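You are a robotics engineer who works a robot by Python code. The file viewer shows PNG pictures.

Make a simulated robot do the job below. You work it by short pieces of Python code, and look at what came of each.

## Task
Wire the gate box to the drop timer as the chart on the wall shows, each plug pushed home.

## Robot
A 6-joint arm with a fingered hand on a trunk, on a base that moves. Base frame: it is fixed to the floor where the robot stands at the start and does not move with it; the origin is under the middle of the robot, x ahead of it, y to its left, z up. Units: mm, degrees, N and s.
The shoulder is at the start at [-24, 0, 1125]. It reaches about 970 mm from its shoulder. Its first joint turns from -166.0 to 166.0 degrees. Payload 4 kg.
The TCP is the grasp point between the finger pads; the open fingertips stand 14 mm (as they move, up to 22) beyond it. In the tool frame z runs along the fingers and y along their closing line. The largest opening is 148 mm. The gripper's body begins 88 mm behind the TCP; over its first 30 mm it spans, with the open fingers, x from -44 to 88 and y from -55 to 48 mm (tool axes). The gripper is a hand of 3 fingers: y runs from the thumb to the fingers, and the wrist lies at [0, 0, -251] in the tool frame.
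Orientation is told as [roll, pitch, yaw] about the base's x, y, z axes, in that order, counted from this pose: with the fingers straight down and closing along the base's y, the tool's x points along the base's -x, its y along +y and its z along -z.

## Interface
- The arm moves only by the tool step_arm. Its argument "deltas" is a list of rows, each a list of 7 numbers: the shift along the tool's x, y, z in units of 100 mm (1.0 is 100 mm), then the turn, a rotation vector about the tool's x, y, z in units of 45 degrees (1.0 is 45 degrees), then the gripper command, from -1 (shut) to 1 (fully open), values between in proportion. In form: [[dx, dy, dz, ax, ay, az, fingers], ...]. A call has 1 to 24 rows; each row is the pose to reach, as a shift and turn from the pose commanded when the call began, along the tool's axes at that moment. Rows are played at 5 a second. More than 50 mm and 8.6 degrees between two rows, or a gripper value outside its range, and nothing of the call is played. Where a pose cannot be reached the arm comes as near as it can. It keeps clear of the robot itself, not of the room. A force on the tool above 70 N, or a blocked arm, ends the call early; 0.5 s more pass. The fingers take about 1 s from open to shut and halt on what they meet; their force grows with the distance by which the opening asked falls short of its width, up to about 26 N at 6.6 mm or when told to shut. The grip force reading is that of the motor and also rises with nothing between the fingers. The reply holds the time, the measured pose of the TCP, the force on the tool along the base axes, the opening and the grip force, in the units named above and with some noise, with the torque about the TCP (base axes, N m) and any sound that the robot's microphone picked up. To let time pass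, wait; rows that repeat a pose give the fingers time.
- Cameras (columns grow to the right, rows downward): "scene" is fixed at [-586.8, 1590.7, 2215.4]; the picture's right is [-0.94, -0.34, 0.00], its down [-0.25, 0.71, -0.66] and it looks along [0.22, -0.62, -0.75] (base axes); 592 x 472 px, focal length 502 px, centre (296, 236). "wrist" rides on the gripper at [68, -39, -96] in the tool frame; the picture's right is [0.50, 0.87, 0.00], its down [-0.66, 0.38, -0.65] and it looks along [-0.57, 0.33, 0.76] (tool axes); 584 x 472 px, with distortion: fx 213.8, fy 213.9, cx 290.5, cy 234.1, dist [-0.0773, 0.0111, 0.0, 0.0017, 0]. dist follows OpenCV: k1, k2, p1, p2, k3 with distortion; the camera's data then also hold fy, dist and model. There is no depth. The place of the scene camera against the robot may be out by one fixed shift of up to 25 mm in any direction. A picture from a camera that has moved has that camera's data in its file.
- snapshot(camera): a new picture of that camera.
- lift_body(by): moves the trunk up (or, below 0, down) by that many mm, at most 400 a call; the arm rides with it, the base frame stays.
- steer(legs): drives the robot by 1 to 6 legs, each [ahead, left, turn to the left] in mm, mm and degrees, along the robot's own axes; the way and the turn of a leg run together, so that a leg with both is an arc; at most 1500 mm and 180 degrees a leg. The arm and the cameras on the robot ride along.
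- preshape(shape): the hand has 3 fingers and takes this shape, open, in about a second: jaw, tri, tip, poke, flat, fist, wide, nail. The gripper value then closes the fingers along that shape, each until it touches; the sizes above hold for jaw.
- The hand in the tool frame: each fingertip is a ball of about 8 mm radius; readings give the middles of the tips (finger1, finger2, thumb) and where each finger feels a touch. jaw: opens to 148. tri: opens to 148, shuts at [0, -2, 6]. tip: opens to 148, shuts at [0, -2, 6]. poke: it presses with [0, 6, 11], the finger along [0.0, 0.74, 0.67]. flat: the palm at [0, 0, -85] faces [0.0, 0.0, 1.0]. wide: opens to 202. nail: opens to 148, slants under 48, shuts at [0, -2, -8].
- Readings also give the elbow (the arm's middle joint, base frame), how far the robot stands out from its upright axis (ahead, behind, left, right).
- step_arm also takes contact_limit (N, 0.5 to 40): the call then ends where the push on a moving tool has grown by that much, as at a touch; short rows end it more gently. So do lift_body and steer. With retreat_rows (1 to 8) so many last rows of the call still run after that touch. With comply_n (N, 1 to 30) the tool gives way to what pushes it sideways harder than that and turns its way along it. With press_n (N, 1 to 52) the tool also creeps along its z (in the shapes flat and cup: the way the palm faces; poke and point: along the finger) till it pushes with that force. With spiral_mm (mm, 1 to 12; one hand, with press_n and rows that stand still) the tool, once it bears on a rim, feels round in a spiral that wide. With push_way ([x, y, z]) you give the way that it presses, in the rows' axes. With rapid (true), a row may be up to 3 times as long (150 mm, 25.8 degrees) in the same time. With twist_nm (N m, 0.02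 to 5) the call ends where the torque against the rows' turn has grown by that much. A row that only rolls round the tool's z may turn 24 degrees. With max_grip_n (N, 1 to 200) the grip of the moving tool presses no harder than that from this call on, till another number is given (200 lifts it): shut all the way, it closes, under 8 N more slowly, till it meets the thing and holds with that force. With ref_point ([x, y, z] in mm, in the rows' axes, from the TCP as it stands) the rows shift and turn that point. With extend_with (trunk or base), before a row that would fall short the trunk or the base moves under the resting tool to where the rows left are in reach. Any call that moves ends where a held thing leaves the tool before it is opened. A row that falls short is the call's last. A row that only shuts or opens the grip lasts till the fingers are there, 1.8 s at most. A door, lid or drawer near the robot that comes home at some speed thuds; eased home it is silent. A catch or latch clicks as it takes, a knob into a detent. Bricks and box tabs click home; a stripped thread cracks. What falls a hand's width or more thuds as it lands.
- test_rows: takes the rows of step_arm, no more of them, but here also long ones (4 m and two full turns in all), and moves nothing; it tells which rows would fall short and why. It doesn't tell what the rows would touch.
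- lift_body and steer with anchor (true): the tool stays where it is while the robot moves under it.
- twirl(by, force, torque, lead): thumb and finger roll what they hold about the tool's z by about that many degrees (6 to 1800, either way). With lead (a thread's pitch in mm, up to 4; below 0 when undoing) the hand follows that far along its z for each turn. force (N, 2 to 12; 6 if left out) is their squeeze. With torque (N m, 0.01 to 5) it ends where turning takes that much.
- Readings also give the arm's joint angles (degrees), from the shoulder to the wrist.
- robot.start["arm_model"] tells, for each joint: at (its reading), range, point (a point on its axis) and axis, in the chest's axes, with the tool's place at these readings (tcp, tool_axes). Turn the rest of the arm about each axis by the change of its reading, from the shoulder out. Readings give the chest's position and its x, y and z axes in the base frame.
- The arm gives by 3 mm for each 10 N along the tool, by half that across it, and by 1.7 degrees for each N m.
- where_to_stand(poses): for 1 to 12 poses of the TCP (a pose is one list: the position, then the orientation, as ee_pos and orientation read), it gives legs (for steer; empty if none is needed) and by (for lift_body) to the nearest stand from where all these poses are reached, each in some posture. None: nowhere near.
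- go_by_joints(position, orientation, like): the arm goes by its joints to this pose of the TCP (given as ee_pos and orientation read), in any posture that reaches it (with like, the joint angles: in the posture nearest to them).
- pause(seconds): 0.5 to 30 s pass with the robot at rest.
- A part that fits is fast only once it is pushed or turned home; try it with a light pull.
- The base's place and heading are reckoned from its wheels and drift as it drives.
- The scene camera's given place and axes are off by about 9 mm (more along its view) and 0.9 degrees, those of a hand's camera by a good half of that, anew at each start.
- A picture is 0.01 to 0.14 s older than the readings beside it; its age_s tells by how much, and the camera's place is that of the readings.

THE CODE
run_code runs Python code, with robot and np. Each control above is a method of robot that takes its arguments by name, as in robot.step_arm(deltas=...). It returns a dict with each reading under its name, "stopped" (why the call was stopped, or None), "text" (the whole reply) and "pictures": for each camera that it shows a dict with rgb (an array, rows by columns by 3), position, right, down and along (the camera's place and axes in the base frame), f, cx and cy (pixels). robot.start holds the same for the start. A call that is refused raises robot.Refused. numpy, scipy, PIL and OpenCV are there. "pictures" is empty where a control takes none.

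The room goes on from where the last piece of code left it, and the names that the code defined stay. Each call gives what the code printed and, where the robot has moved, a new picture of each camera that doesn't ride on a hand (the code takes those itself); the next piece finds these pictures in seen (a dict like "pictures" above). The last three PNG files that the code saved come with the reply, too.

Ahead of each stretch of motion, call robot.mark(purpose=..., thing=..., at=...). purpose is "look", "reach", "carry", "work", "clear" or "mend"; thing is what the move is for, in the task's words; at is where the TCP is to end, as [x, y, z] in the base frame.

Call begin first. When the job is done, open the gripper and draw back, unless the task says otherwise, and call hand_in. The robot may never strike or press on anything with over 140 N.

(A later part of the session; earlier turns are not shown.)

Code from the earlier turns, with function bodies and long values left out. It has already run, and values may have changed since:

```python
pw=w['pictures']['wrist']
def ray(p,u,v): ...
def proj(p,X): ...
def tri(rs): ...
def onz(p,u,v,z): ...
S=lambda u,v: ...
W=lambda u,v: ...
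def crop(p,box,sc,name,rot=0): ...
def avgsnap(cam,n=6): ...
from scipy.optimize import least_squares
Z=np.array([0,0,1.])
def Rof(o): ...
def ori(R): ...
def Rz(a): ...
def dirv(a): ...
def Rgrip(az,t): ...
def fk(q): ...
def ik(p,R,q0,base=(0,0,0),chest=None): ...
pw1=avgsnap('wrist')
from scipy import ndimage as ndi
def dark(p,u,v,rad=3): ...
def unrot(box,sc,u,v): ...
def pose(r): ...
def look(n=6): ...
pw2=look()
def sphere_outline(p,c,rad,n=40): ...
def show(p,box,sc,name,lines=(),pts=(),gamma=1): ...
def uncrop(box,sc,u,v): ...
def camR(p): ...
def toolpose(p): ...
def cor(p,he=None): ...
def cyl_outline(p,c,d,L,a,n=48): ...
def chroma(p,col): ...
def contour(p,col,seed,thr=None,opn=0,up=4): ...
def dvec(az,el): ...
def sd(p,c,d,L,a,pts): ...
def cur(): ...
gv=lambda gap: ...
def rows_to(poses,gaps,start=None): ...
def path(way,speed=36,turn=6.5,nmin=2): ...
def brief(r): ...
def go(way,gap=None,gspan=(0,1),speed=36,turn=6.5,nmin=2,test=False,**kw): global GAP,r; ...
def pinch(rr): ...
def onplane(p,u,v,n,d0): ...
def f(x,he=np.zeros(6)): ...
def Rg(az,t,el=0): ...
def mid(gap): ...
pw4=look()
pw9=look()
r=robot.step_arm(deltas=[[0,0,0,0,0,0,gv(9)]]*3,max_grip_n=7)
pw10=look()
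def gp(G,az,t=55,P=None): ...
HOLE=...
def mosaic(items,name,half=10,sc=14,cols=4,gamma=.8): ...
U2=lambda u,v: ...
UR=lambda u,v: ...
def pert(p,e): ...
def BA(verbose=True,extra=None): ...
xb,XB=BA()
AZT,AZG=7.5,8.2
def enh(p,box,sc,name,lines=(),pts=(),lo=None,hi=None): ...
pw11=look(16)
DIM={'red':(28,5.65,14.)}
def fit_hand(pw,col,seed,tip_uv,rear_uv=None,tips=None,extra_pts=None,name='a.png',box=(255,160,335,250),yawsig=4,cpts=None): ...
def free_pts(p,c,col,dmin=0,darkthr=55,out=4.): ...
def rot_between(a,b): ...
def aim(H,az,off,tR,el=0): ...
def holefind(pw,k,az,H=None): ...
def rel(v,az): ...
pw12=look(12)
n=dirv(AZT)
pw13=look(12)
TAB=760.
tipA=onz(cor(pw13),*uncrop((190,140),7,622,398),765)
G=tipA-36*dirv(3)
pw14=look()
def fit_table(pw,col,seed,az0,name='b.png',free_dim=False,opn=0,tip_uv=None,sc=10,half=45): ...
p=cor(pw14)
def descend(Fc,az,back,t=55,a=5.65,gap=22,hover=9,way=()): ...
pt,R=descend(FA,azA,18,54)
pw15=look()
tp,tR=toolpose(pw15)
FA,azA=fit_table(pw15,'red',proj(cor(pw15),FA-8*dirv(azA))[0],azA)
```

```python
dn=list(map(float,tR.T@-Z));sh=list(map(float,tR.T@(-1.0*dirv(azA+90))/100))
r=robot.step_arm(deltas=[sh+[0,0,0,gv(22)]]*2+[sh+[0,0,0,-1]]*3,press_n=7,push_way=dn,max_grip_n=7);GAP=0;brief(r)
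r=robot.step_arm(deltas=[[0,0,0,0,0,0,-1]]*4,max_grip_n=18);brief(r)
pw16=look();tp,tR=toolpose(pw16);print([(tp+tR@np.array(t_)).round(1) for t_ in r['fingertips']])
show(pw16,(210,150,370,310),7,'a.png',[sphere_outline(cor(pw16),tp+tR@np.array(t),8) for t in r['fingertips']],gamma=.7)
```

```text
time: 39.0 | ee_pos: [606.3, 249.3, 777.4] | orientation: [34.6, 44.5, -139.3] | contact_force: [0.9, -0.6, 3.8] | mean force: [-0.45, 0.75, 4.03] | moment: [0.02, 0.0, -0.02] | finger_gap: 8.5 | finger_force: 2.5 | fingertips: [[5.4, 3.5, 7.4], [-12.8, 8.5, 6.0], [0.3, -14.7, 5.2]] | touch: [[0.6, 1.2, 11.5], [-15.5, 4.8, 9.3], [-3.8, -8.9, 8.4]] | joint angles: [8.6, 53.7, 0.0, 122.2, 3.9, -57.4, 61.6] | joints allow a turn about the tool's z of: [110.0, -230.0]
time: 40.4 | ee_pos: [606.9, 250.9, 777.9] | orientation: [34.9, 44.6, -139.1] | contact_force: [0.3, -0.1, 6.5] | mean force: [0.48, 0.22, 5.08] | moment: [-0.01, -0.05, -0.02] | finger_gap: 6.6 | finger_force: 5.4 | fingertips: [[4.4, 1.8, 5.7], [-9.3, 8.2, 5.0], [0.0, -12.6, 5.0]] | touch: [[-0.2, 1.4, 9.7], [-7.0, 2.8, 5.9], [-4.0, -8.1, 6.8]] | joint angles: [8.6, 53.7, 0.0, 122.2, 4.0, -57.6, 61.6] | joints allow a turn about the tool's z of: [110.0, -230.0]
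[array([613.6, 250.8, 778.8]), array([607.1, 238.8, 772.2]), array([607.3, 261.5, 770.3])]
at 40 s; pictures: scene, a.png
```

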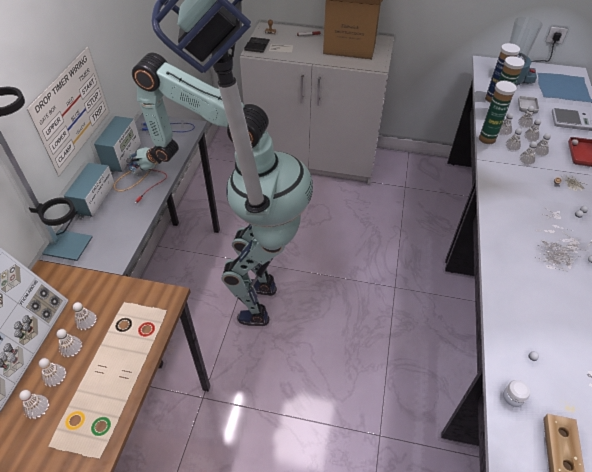

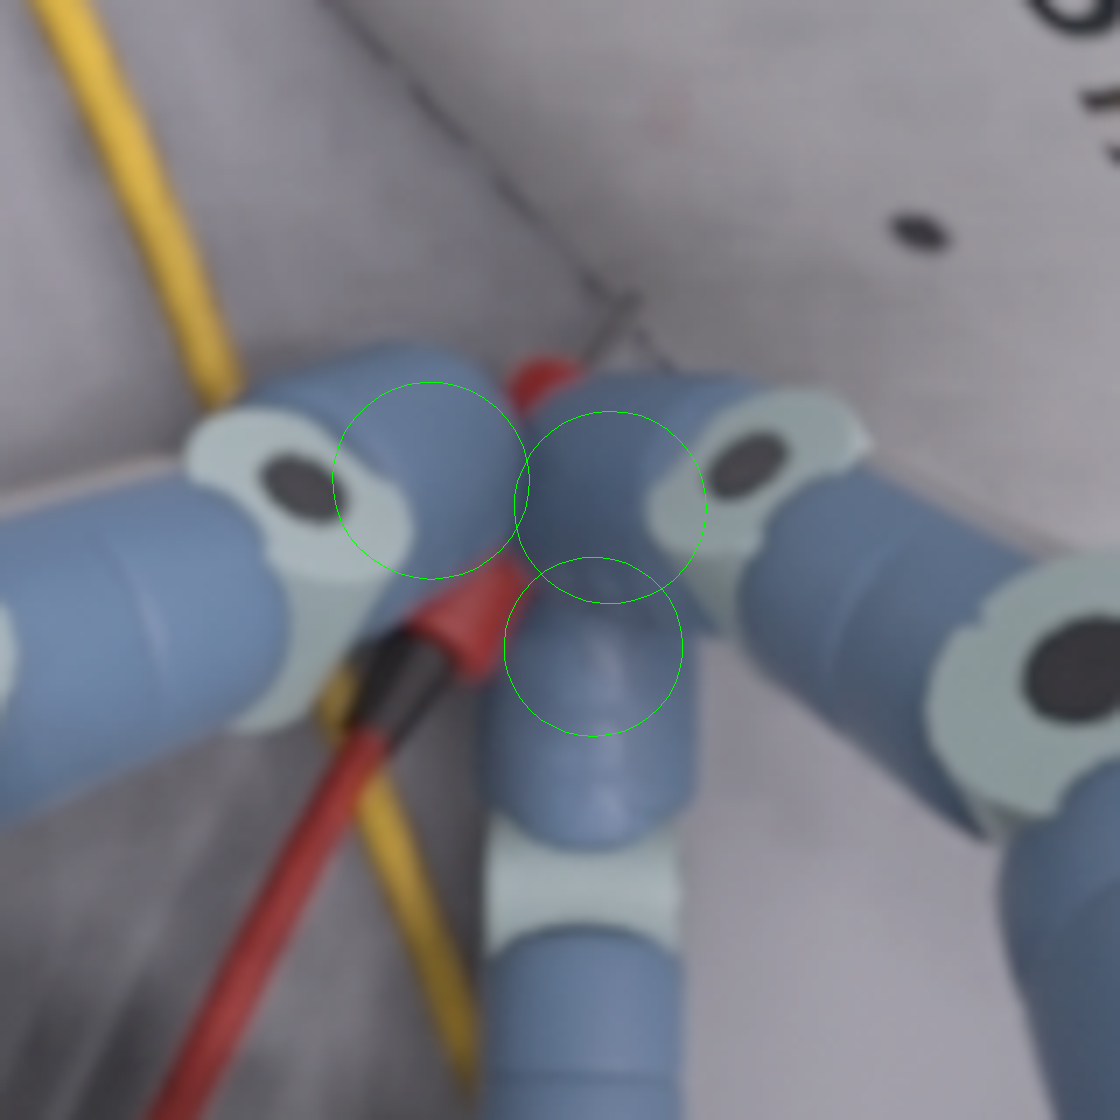

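```python
robot.mark(purpose='mend',thing='red lead plug',at=list(tp))
dn=list(map(float,tR.T@-Z))
r=robot.step_arm(deltas=[[0,0,0,0,0,0,gv(21)]]*3,press_n=6,push_way=dn,max_grip_n=7);brief(r)
pw17=look();tp,tR=toolpose(pw17);print([(tp+tR@np.array(t_)).round(1) for t_ in r['fingertips']])
r=robot.step_arm(deltas=[[0,0,0,0,0,0,gv(12)]]*5,press_n=7,push_way=dn,max_grip_n=7);GAP=12;brief(r)
pw18=look();tp,tR=toolpose(pw18);print([(tp+tR@np.array(t_)).round(1) for t_ in r['fingertips']])
show(pw17,(210,150,370,310),7,'b.png',gamma=.7)
show(pw18,(210,150,370,310),7,'a.png',gamma=.7)
```

```text
time: 42.1 | ee_pos: [605.8, 249.7, 777.4] | orientation: [34.5, 44.5, -139.4] | contact_force: [0.5, 0.5, 2.9] | mean force: [0.04, -0.3, 4.13] | moment: [0.04, 0.03, 0.02] | finger_gap: 19.7 | finger_force: 2.4 | fingertips: [[8.0, 4.2, 3.2], [-11.7, 8.0, 2.9], [-0.3, -13.7, 4.0]] | touch: [-, [-9.8, 1.1, 5.4], [-3.5, -11.6, 9.2]] | joint angles: [8.6, 53.8, 0.0, 122.2, 3.9, -57.4, 61.7] | joints allow a turn about the tool's z of: [110.0, -230.0]
[array([614.1, 251.3, 781.4]), array([604.1, 238.8, 769.3]), array([606.1, 263.2, 767.9])]
time: 44.2 | ee_pos: [606.1, 251.9, 775.8] | orientation: [34.7, 44.7, -139.3] | contact_force: [-1.1, 0.6, 7.9] | mean force: [-0.89, 1.99, 6.44] | moment: [0.03, -0.07, -0.05] | finger_gap: 14.7 | finger_force: 7.4 | fingertips: [[4.0, 2.5, 2.4], [-10.6, 8.4, 3.9], [-0.2, -11.2, 4.7]] | touch: [[2.5, 1.3, 10.5], [-8.2, 2.9, 5.1], [-3.8, -8.8, 8.1]] | joint angles: [8.5, 54.1, 0.0, 122.0, 3.9, -57.7, 61.8] | joints allow a turn about the tool's z of: [110.0, -230.0]
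[array([609.6, 251.1, 778.1]), array([604.3, 239. , 769.3]), array([606. , 261.1, 768.2])]
at 44 s; pictures: scene, b.png, a.png
```

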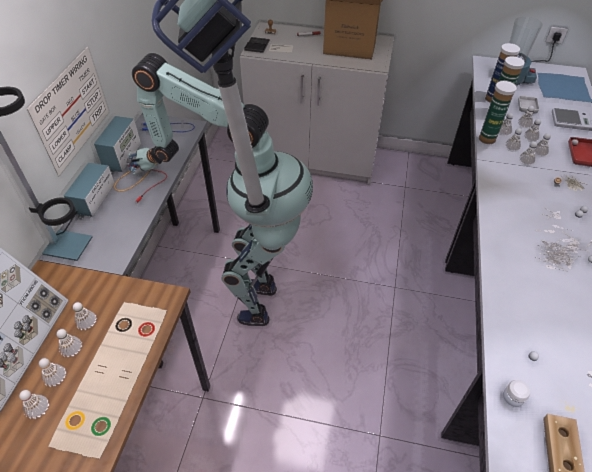

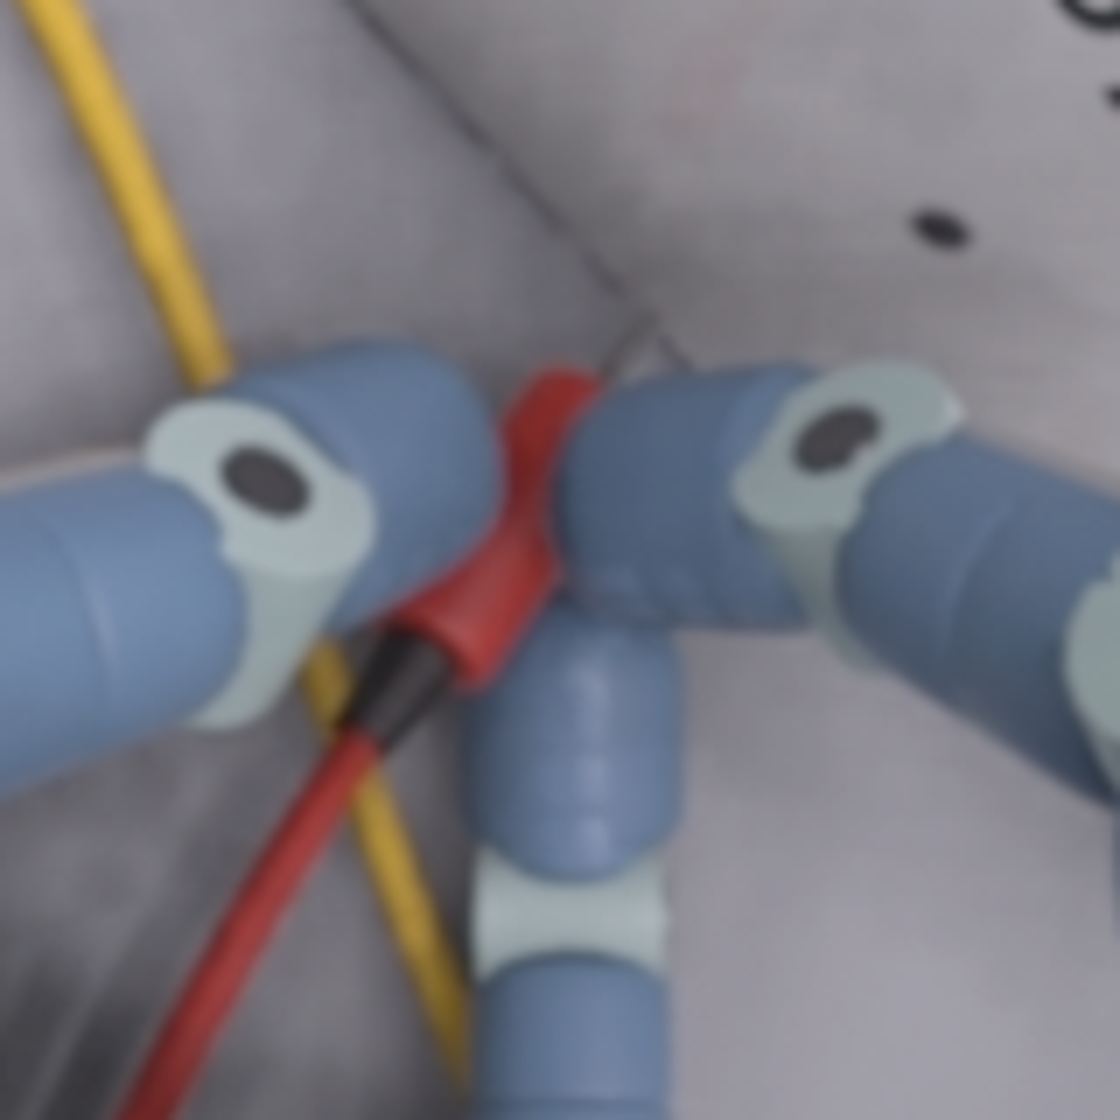

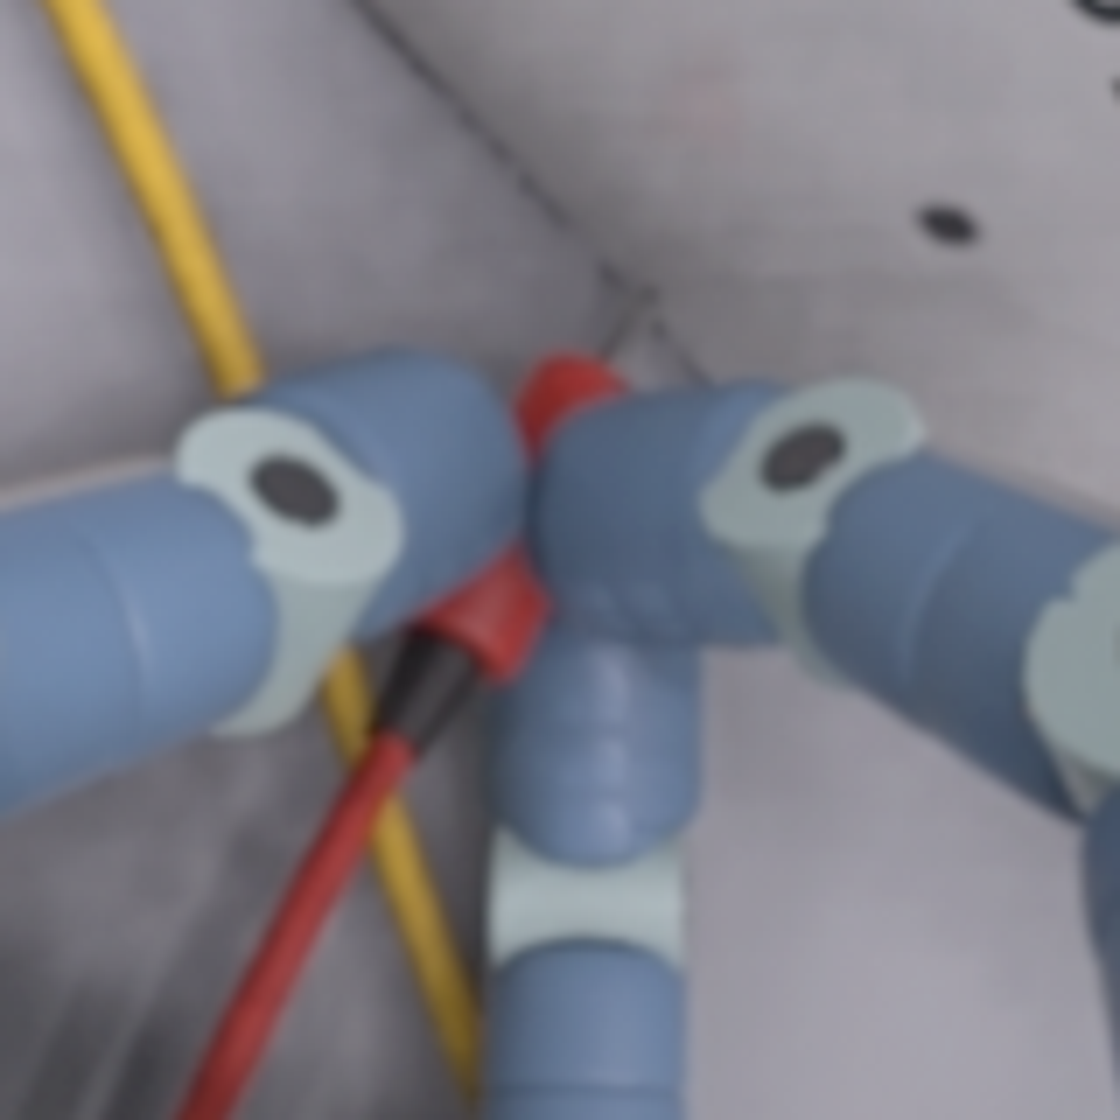

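```python
robot.mark(purpose='carry',thing='red lead plug to START',at=list(tp+[0,0,12]))
go([(tp+[0,0,12]-2*dirv(AZT),tR)],speed=3)
pw19=look();tp,tR=toolpose(pw19);print([(tp+tR@np.array(t_)).round(1) for t_ in r['fingertips']])
show(pw19,(210,150,370,310),7,'a.png',gamma=.7)
```

```text
time: 45.5 | ee_pos: [604.0, 251.2, 784.7] | orientation: [34.7, 44.3, -139.4] | contact_force: [-1.2, -1.6, 0.9] | moment: [0.01, -0.01, -0.01] | finger_gap: 14.9 | finger_force: 3.5 | fingertips: [[7.5, 3.6, 2.5], [-10.1, 7.7, 4.6], [0.6, -13.8, 4.4]] | touch: [-, [-9.2, 2.8, 5.4], [-3.8, -9.4, 5.7]] | joint angles: [8.6, 52.5, 0.0, 123.1, 4.0, -57.0, 61.6] | joints allow a turn about the tool's z of: [110.0, -230.0]
[array([611.7, 250.4, 789.9]), array([604.8, 238.4, 778. ]), array([605.4, 262.4, 776.9])]
at 46 s; pictures: scene, a.png
```

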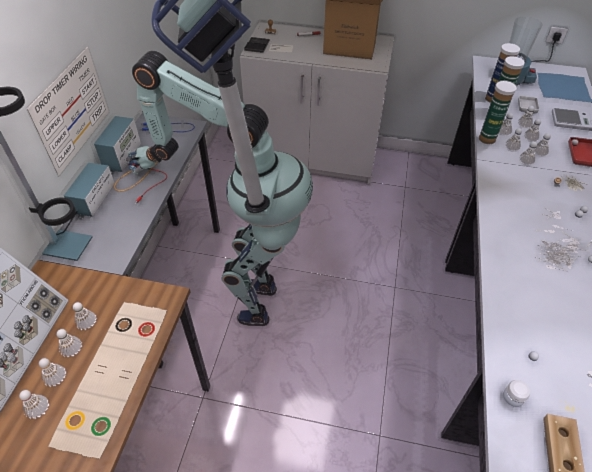

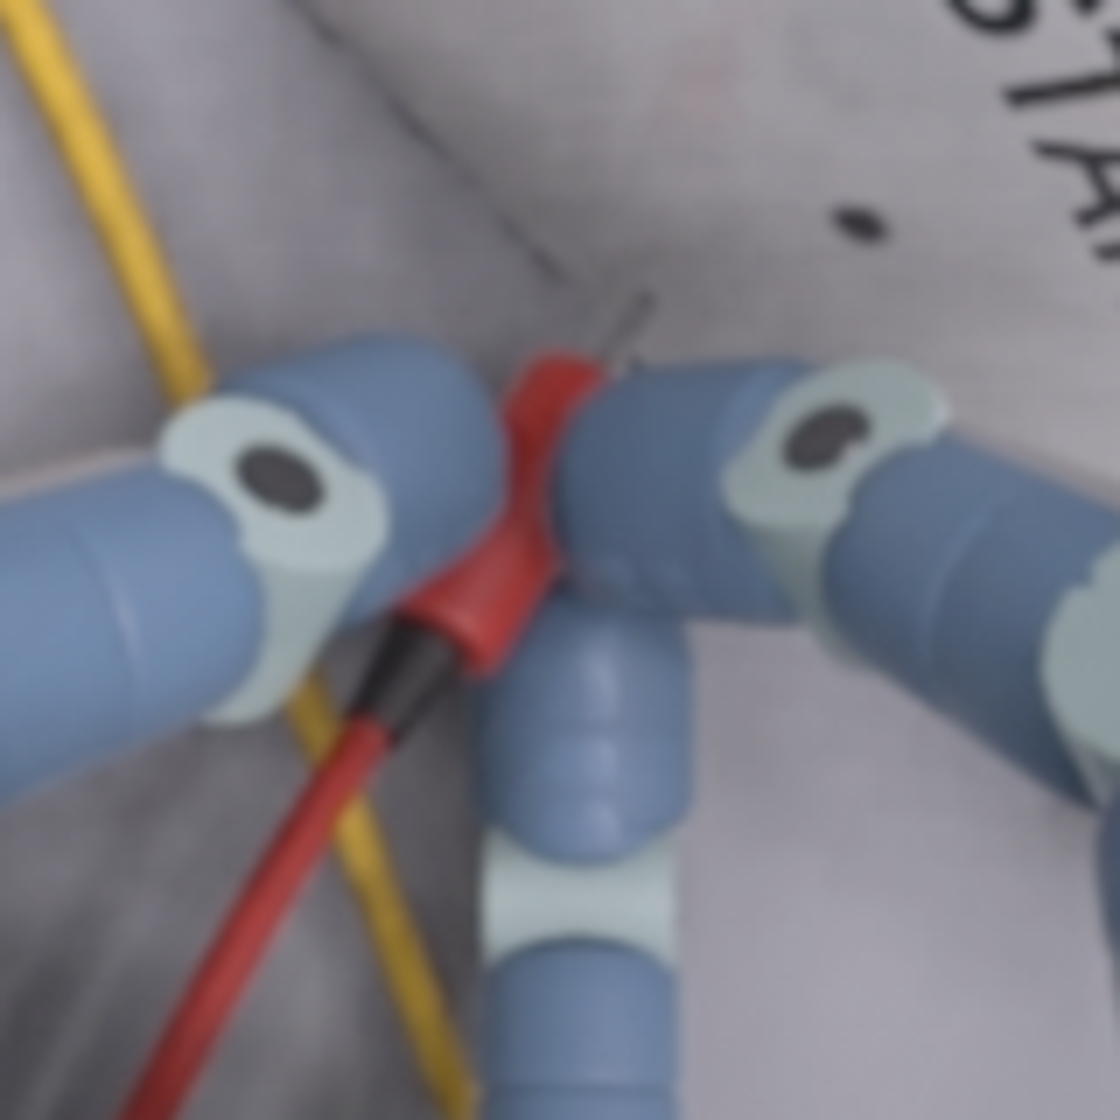

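```python
pw19=look(16)
enh(pw18,(260,180,320,260),13,'a.png',lo=15,hi=150)
enh(pw19,(260,180,320,260),13,'b.png',lo=15,hi=150)
enh(pw15,(260,180,320,260),13,'c.png',lo=15,hi=150)
```

```text
at 46 s; pictures: a.png, b.png, c.png
```

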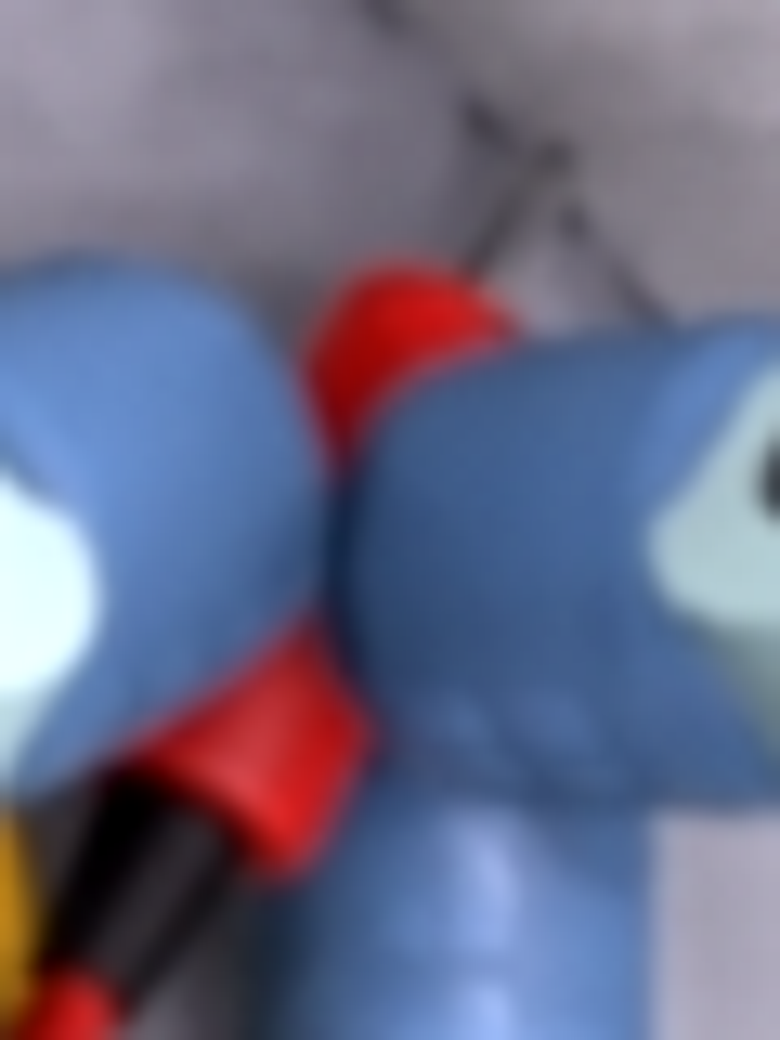

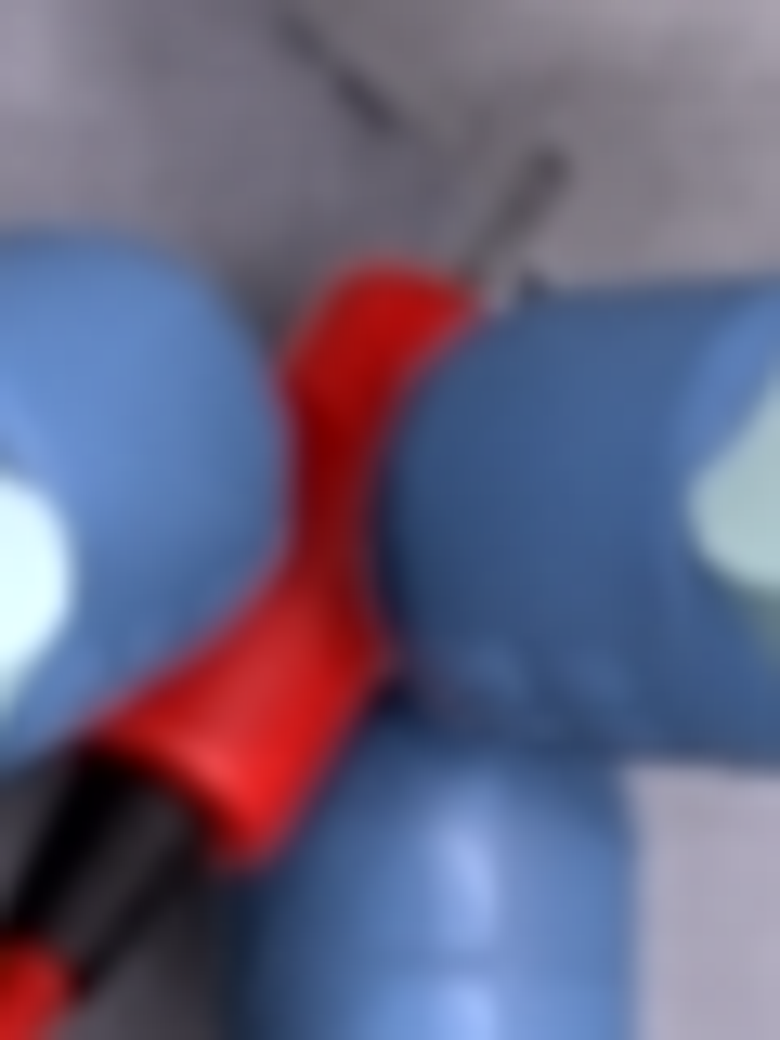

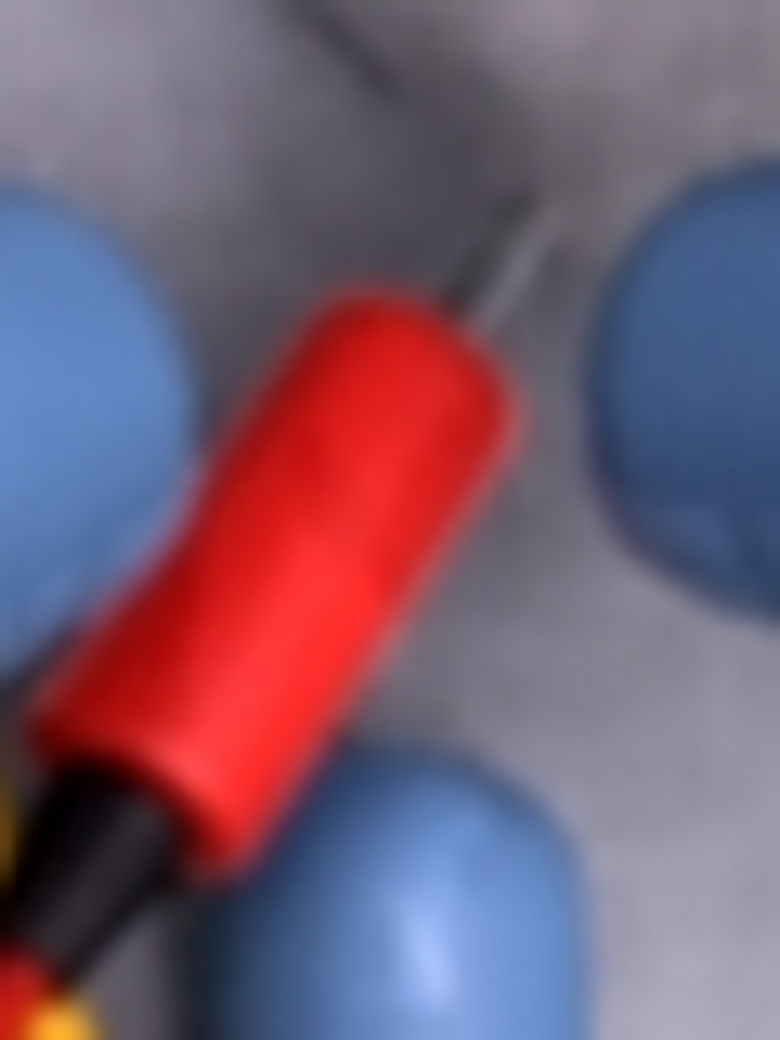

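```python
B=(260,180);p=cor(pw18);tp,tR=toolpose(pw18)
foot=np.array([onz(p,*uncrop(B,13,*q),TAB) for q in[(385,20),(480,120),(575,222),(650,305)]]);print('foot vs plane',(foot-HOLE['START'])@dirv(AZT))
tip18=onz(p,*uncrop(B,13,563,145),TAB+5.65);print('tip',rel(tip18-HOLE['START'],AZT),tR.T@(tip18-tp))
for q in (pw14,pw15,pw17,pw18,pw19): print(rel(holefind(q,'START',AZT)[0]-HOLE['START'],AZT))
tipT,dT=fit_hand(pw19,'red',uncrop(B,13,370,340),np.array(uncrop(B,13,562,152)),np.array(uncrop(B,13,165,775)),extra_pts=np.array([uncrop(B,13,*q) for q in[(372,700),(345,745),(315,795),(285,842),(245,868)]]),box=(255,170,335,260))
print(tipT,dT)
tipT18,dT18=fit_hand(pw18,'red',uncrop(B,13,390,320),np.array(uncrop(B,13,563,145)),np.array(uncrop(B,13,205,792)),extra_pts=np.array([uncrop(B,13,*q) for q in[(362,775),(340,815),(315,855),(280,880)]]),box=(255,170,335,260),name='b.png',tips=[[4.0, 2.5, 2.4], [-10.6, 8.4, 3.9], [-0.2, -11.2, 4.7]])
print(tipT18,dT18)
```

```text
foot vs plane [-1.93 -1.82 -1.78 -1.86]
tip [ -3.1   -1.12 -31.51] [11.45  3.13 32.94]
[-0.   -1.93 -0.46]
[ 0.   -1.52  0.62]
[0.   0.07 0.09]
[ 0.   -0.54 -0.38]
[ 0.   -0.9   0.37]
front [624.66 250.51 774.03] az -0.1 el -1.6 (pinch az -2.6) sig [0.52 0.49 0.71 0.81 0.94] pinch behind front 19.6 lat 0.2 vert -2.9 res [-0.85 -0.93  1.01  0.31  0.28  0.63 -0.08]
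[10.81  3.25 33.8 ] [0.52 0.23 0.82]
front [625.67 251.1  765.01] az 1.9 el -2.3 (pinch az -4.2) sig [0.5  0.47 0.68 0.82 0.91] pinch behind front 20.6 lat 0.5 vert -2.9 res [-0.   -0.68  1.52  0.6   0.25  1.51 -0.11]
[10.88  3.58 34.6 ] [0.53 0.19 0.83]
at 46 s; pictures: a.png, b.png
```

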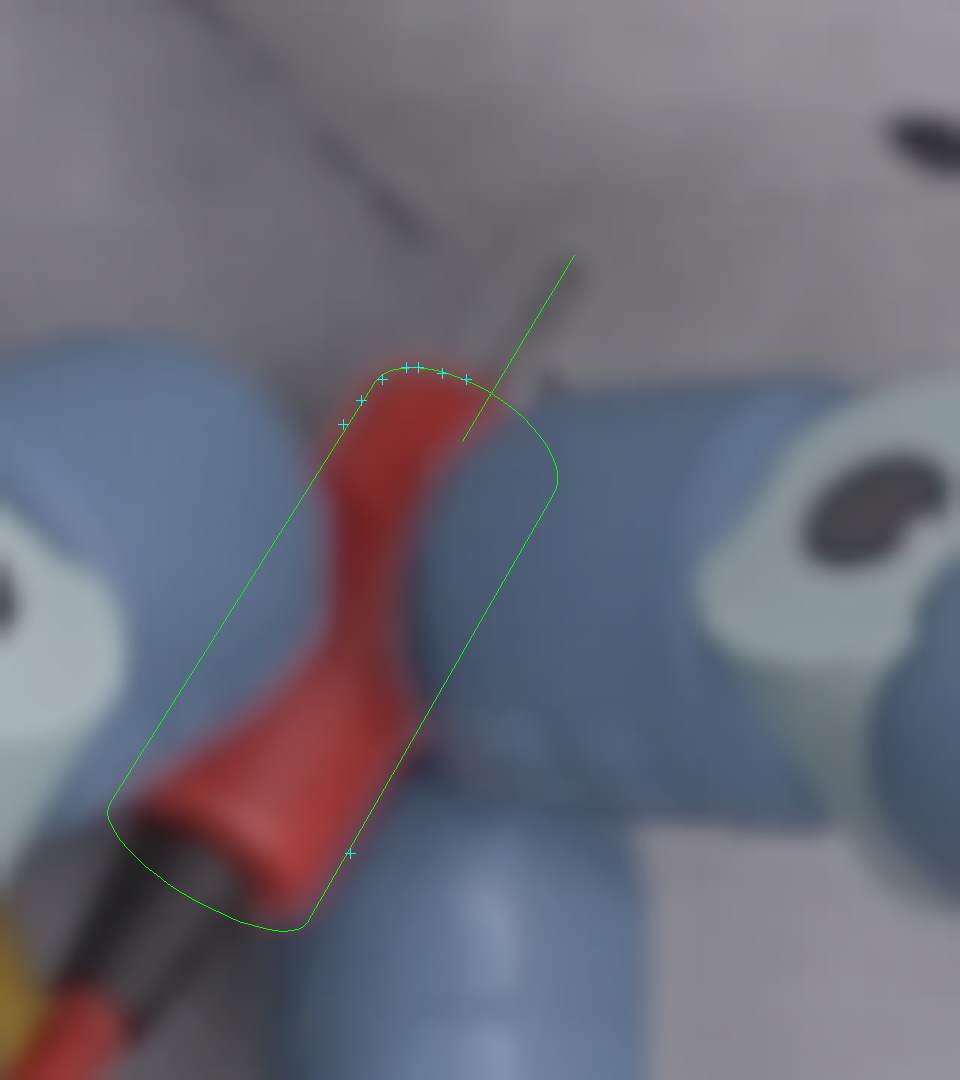

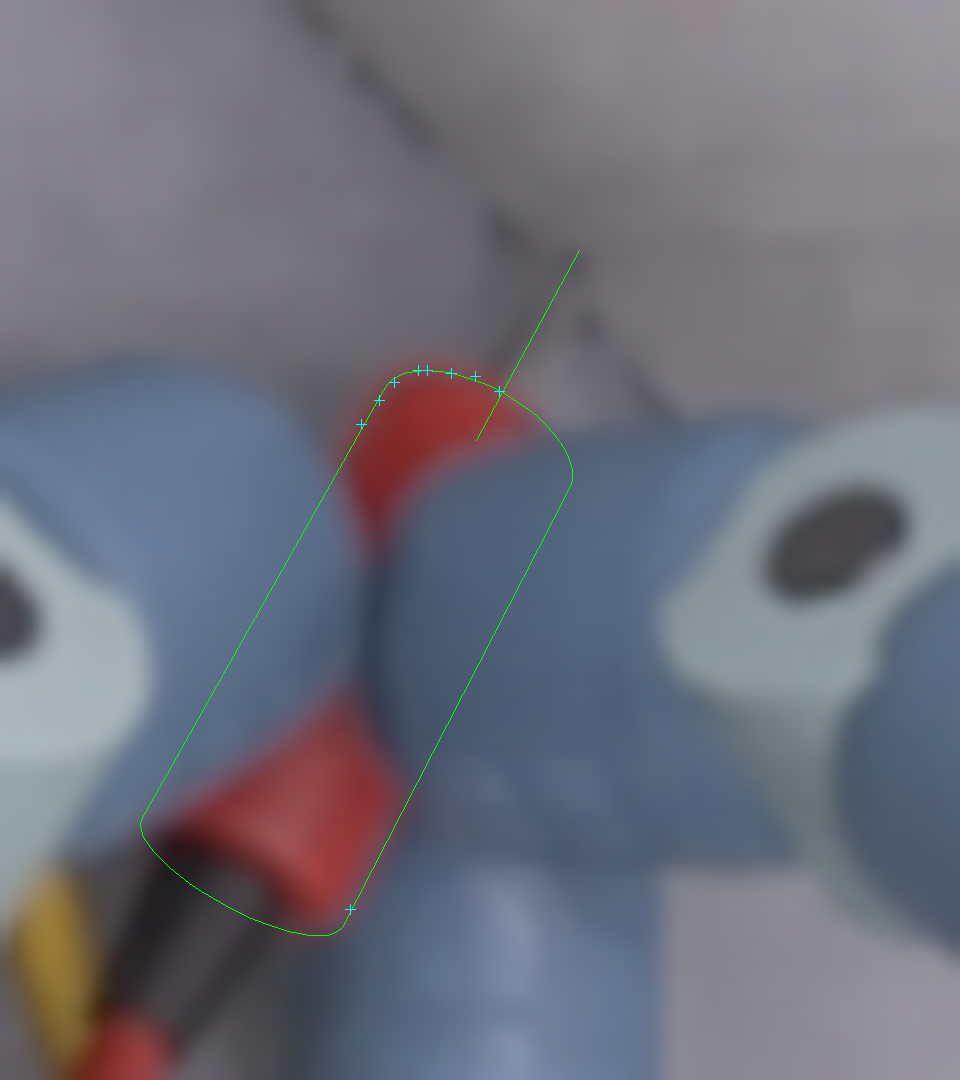

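```python
for k in('START','STOP','TRIP'): HOLE[k]=XB[k]-1.2*dirv(AZT)
H,uv=holefind(pw19,'START',AZT);print(H)
tp,tR=toolpose(pw19);w=aim(H,AZT,3.5,tR)
robot.mark(purpose='carry',thing='red lead plug to START',at=list(w[0]))
go([(w[0]-3*n-4*Z,w[1]),w],speed=6,nmin=4)
def check(k,az,name='b.png',lo=30,hi=170):
    global H,pw,tp,tR
    pw=look(14);tp,tR=toolpose(pw);p=cor(pw);H,uv=holefind(pw,k,az);T=tp+tR@tipT;print('hole',H,uv,'tip-hole',rel(T-H,az),'tip px',proj(p,T)[0])
    L,a,PL=DIM[COL];u,v=np.round(proj(p,T)[0]).astype(int)
    enh(pw,(u-30,v-20,u+20,v+35),20,name,lo=lo,hi=hi,pts=[uv,proj(p,T)[0]],lines=[cyl_outline(p,tp+tR@(tipT-(PL+L/2)*dT),tR@dT,L,a)[0],proj(p,np.array([H-10*dirv(az),H-7*dirv(az)]))])
COL='red';check('START',AZT)
```

```text
[640.2  254.04 798.72]
time: 46.6 | ee_pos: [600.9, 249.5, 794.7] | orientation: [35.0, 45.0, -136.3] | contact_force: [0.3, 0.5, 0.2] | moment: [0.0, 0.0, -0.01] | finger_gap: 12.0 | finger_force: 4.1 | fingertips: [[8.0, 4.9, 2.6], [-7.8, 4.2, 2.7], [0.9, -9.9, 4.3]] | joint angles: [10.3, 51.5, 0.0, 124.8, -0.5, -58.4, 61.8] | joints allow a turn about the tool's z of: [110.0, -230.0] | stopped in row 4: the held thing left the tool; the commanded pose is now the measured one
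hole [639.99 255.62 798.99] [323.7  179.01] tip-hole [ -5.79  -2.43 -16.42] tip px [302.43 190.86]
at 47 s; pictures: scene, b.png
```

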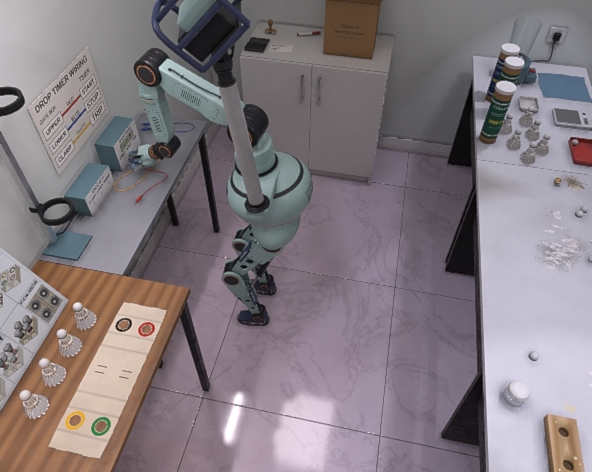

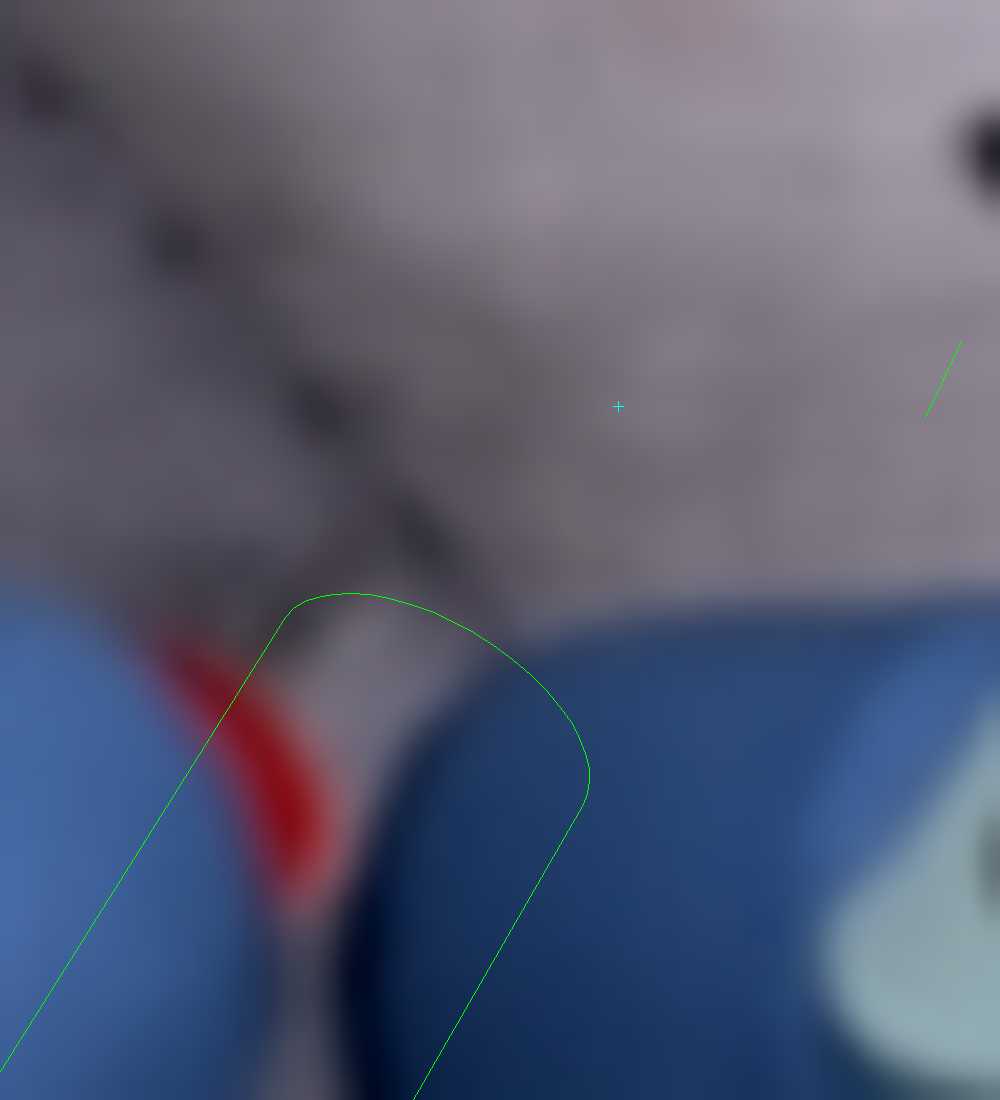

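```python
robot.mark(purpose='mend',thing='red lead plug',at=list(tp))
r=robot.step_arm(deltas=[[0,0,0,0,0,0,gv(36)]]*2);GAP=36;brief(r)
pw20=look(10);tp,tR=toolpose(pw20)
show(pw20,(210,150,370,310),7,'a.png',gamma=.7)
ps2=avgsnap('scene');crop(ps2,(100,120,190,230),10,'c.png')
```

```text
time: 47.6 | ee_pos: [600.6, 249.0, 794.7] | orientation: [35.0, 45.0, -136.4] | contact_force: [0.1, 0.1, -0.2] | mean force: [0.12, 0.05, 0.25] | moment: [0.02, 0.01, 0.0] | finger_gap: 36.5 | finger_force: 0.1 | fingertips: [[23.0, 13.4, 5.5], [-22.0, 13.4, 6.1], [-0.2, -25.7, 5.8]] | joint angles: [10.3, 51.5, 0.0, 124.8, -0.5, -58.4, 61.8] | joints allow a turn about the tool's z of: [110.0, -230.0]
at 48 s; pictures: scene, a.png, c.png
```

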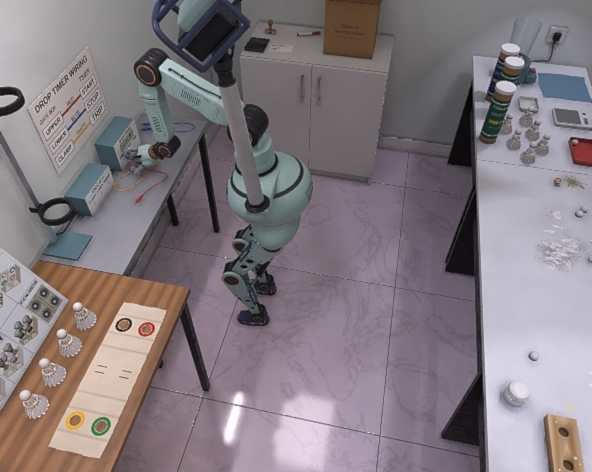

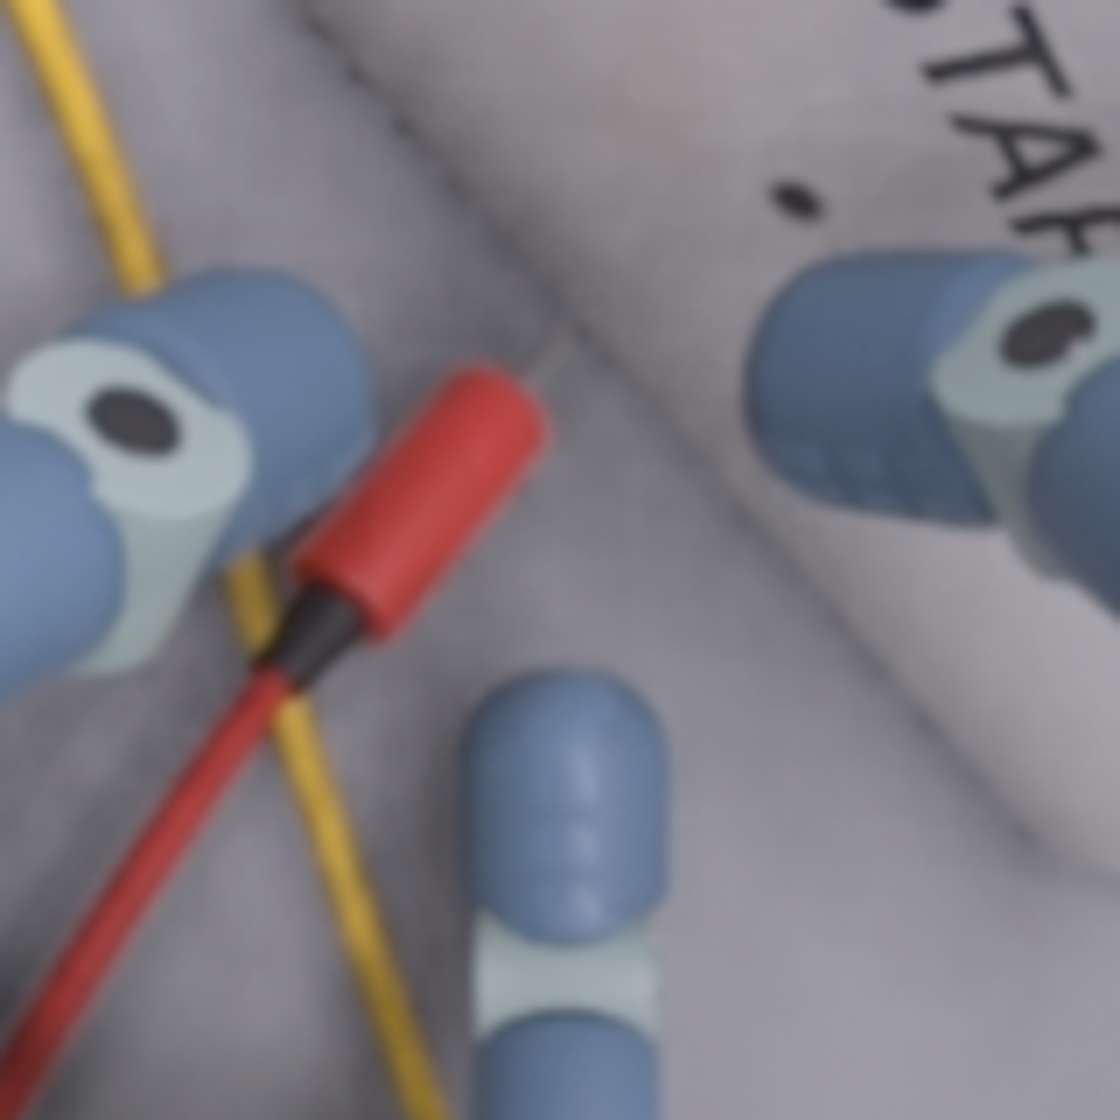

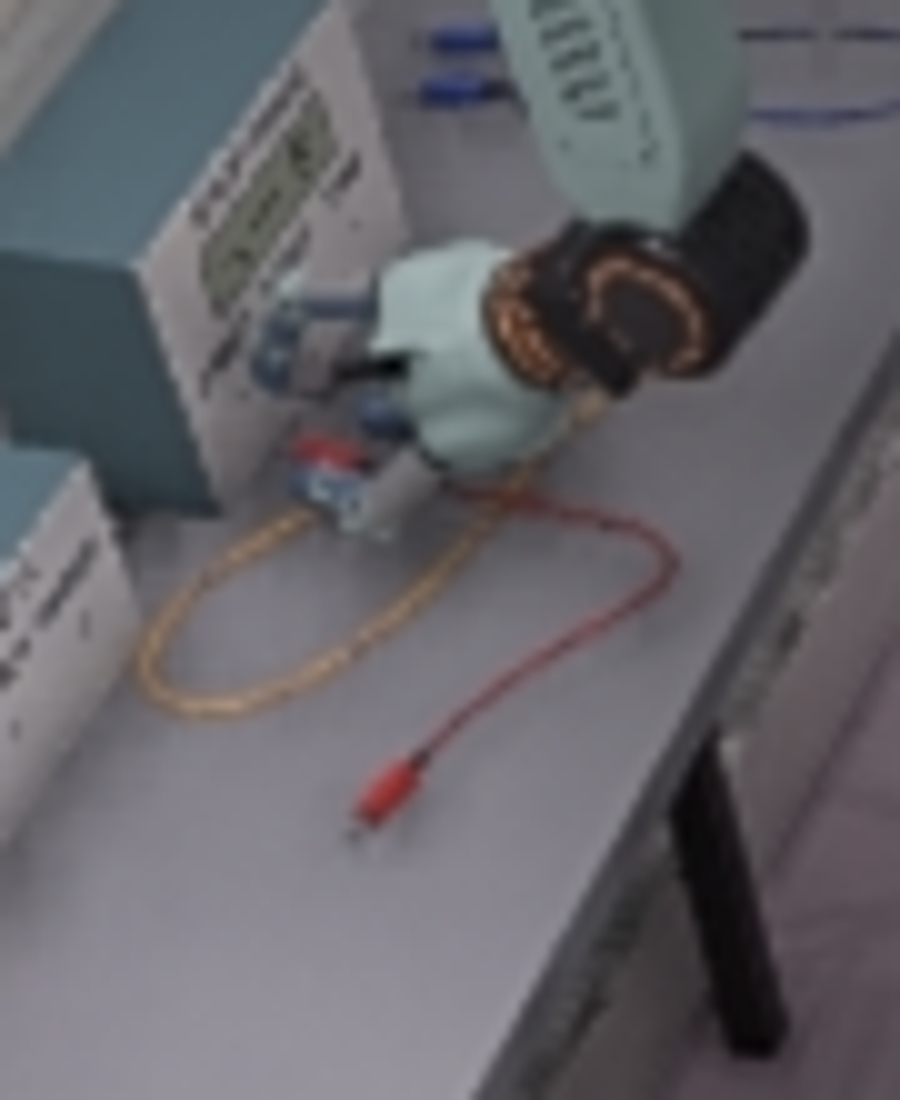

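```python
def flow(pa,pb,box,ch='red'):
    A=(chroma(pa,ch) if ch else pa['f32'].mean(2)).astype(np.float32);Bb=(chroma(pb,ch) if ch else pb['f32'].mean(2)).astype(np.float32)
    yy,xx=np.mgrid[box[1]:box[3],box[0]:box[2]];a=A[yy,xx]
    s=least_squares(lambda x:(x[2]*ndi.map_coordinates(Bb,[yy+x[1],xx+x[0]],order=3)+x[3]-a).ravel(),[0,0,1,0],diff_step=None,x_scale=1,jac='3-point',method='trf') if False else None
    best=None
    for dx in np.arange(-5,5.01,.1):
        for dy in np.arange(-3,3.01,.1):
            b=ndi.map_coordinates(Bb,[yy+dy,xx+dx],order=1);c=np.corrcoef(a.ravel(),b.ravel())[0,1]
            if best is None or c>best[0]:best=(c,dx,dy)
    return np.round(best,3)
for nm,a,b in(('9-10',pw9,pw10),('10-11',pw10,pw11),('11-12',pw11,pw12)):
    print(nm,'front',flow(a,b,(284,190,299,202)),'rear',flow(a,b,(274,232,288,243)),'thumbdisc',flow(a,b,(240,210,257,226),None),'f1disc',flow(a,b,(324,203,342,218),None))
# bench front edge
for nm,p_,uvs in (('2',pw2,[UR(717,930),UR(800,810),UR(890,680),UR(1040,440),UR(1160,205)]),('4',pw4,[U2(10,432),U2(110,305),U2(250,135),U2(355,15)]),('1',pw1,[UR(330,533),UR(560,690),UR(700,785),UR(880,905)])):
    X=np.array([onz(cor(p_),*uv,TAB) for uv in uvs]);print(nm,X[:,:2].round(1).tolist(),np.degrees(np.arctan(-np.polyfit(X[:,1],X[:,0],1)[0])))
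FA,azA=fit_table(pw20,'red',uncrop((210,150),7,440,480),3)
show(pw4,(0,0,250,250),4,'a.png')
```

```text
9-10 front [ 1.  -0.  -0.1] rear [ 1. -0.  0.] thumbdisc [ 1. -0.  0.] f1disc [ 1.  -0.1  0.1]
10-11 front [0.99 2.7  0.1 ] rear [ 1.   0.4 -0.3] thumbdisc [1.  1.7 0.4] f1disc [ 0.97 -0.2  -0.3 ]
11-12 front [ 1.   0.1 -0.1] rear [ 1.  -0.3  0.1] thumbdisc [ 1. -0.  0.] f1disc [ 1. -0.  0.]
2 [[338.8, 760.3], [350.0, 685.4], [358.1, 619.3], [368.6, 522.6], [380.4, 444.4]] 7.301948889863734
4 [[360.0, 603.9], [357.0, 630.9], [351.2, 677.3], [344.6, 723.1]] 7.3714005166921694
1 [[360.8, 549.2], [402.9, 255.1], [417.1, 129.2], [430.3, -4.3]] 7.2424282346035
red front [623.47 247.17 765.65] az -4.5 L 28.0 a 5.65 res 0.18 n 115
at 48 s; pictures: b.png, a.png
```

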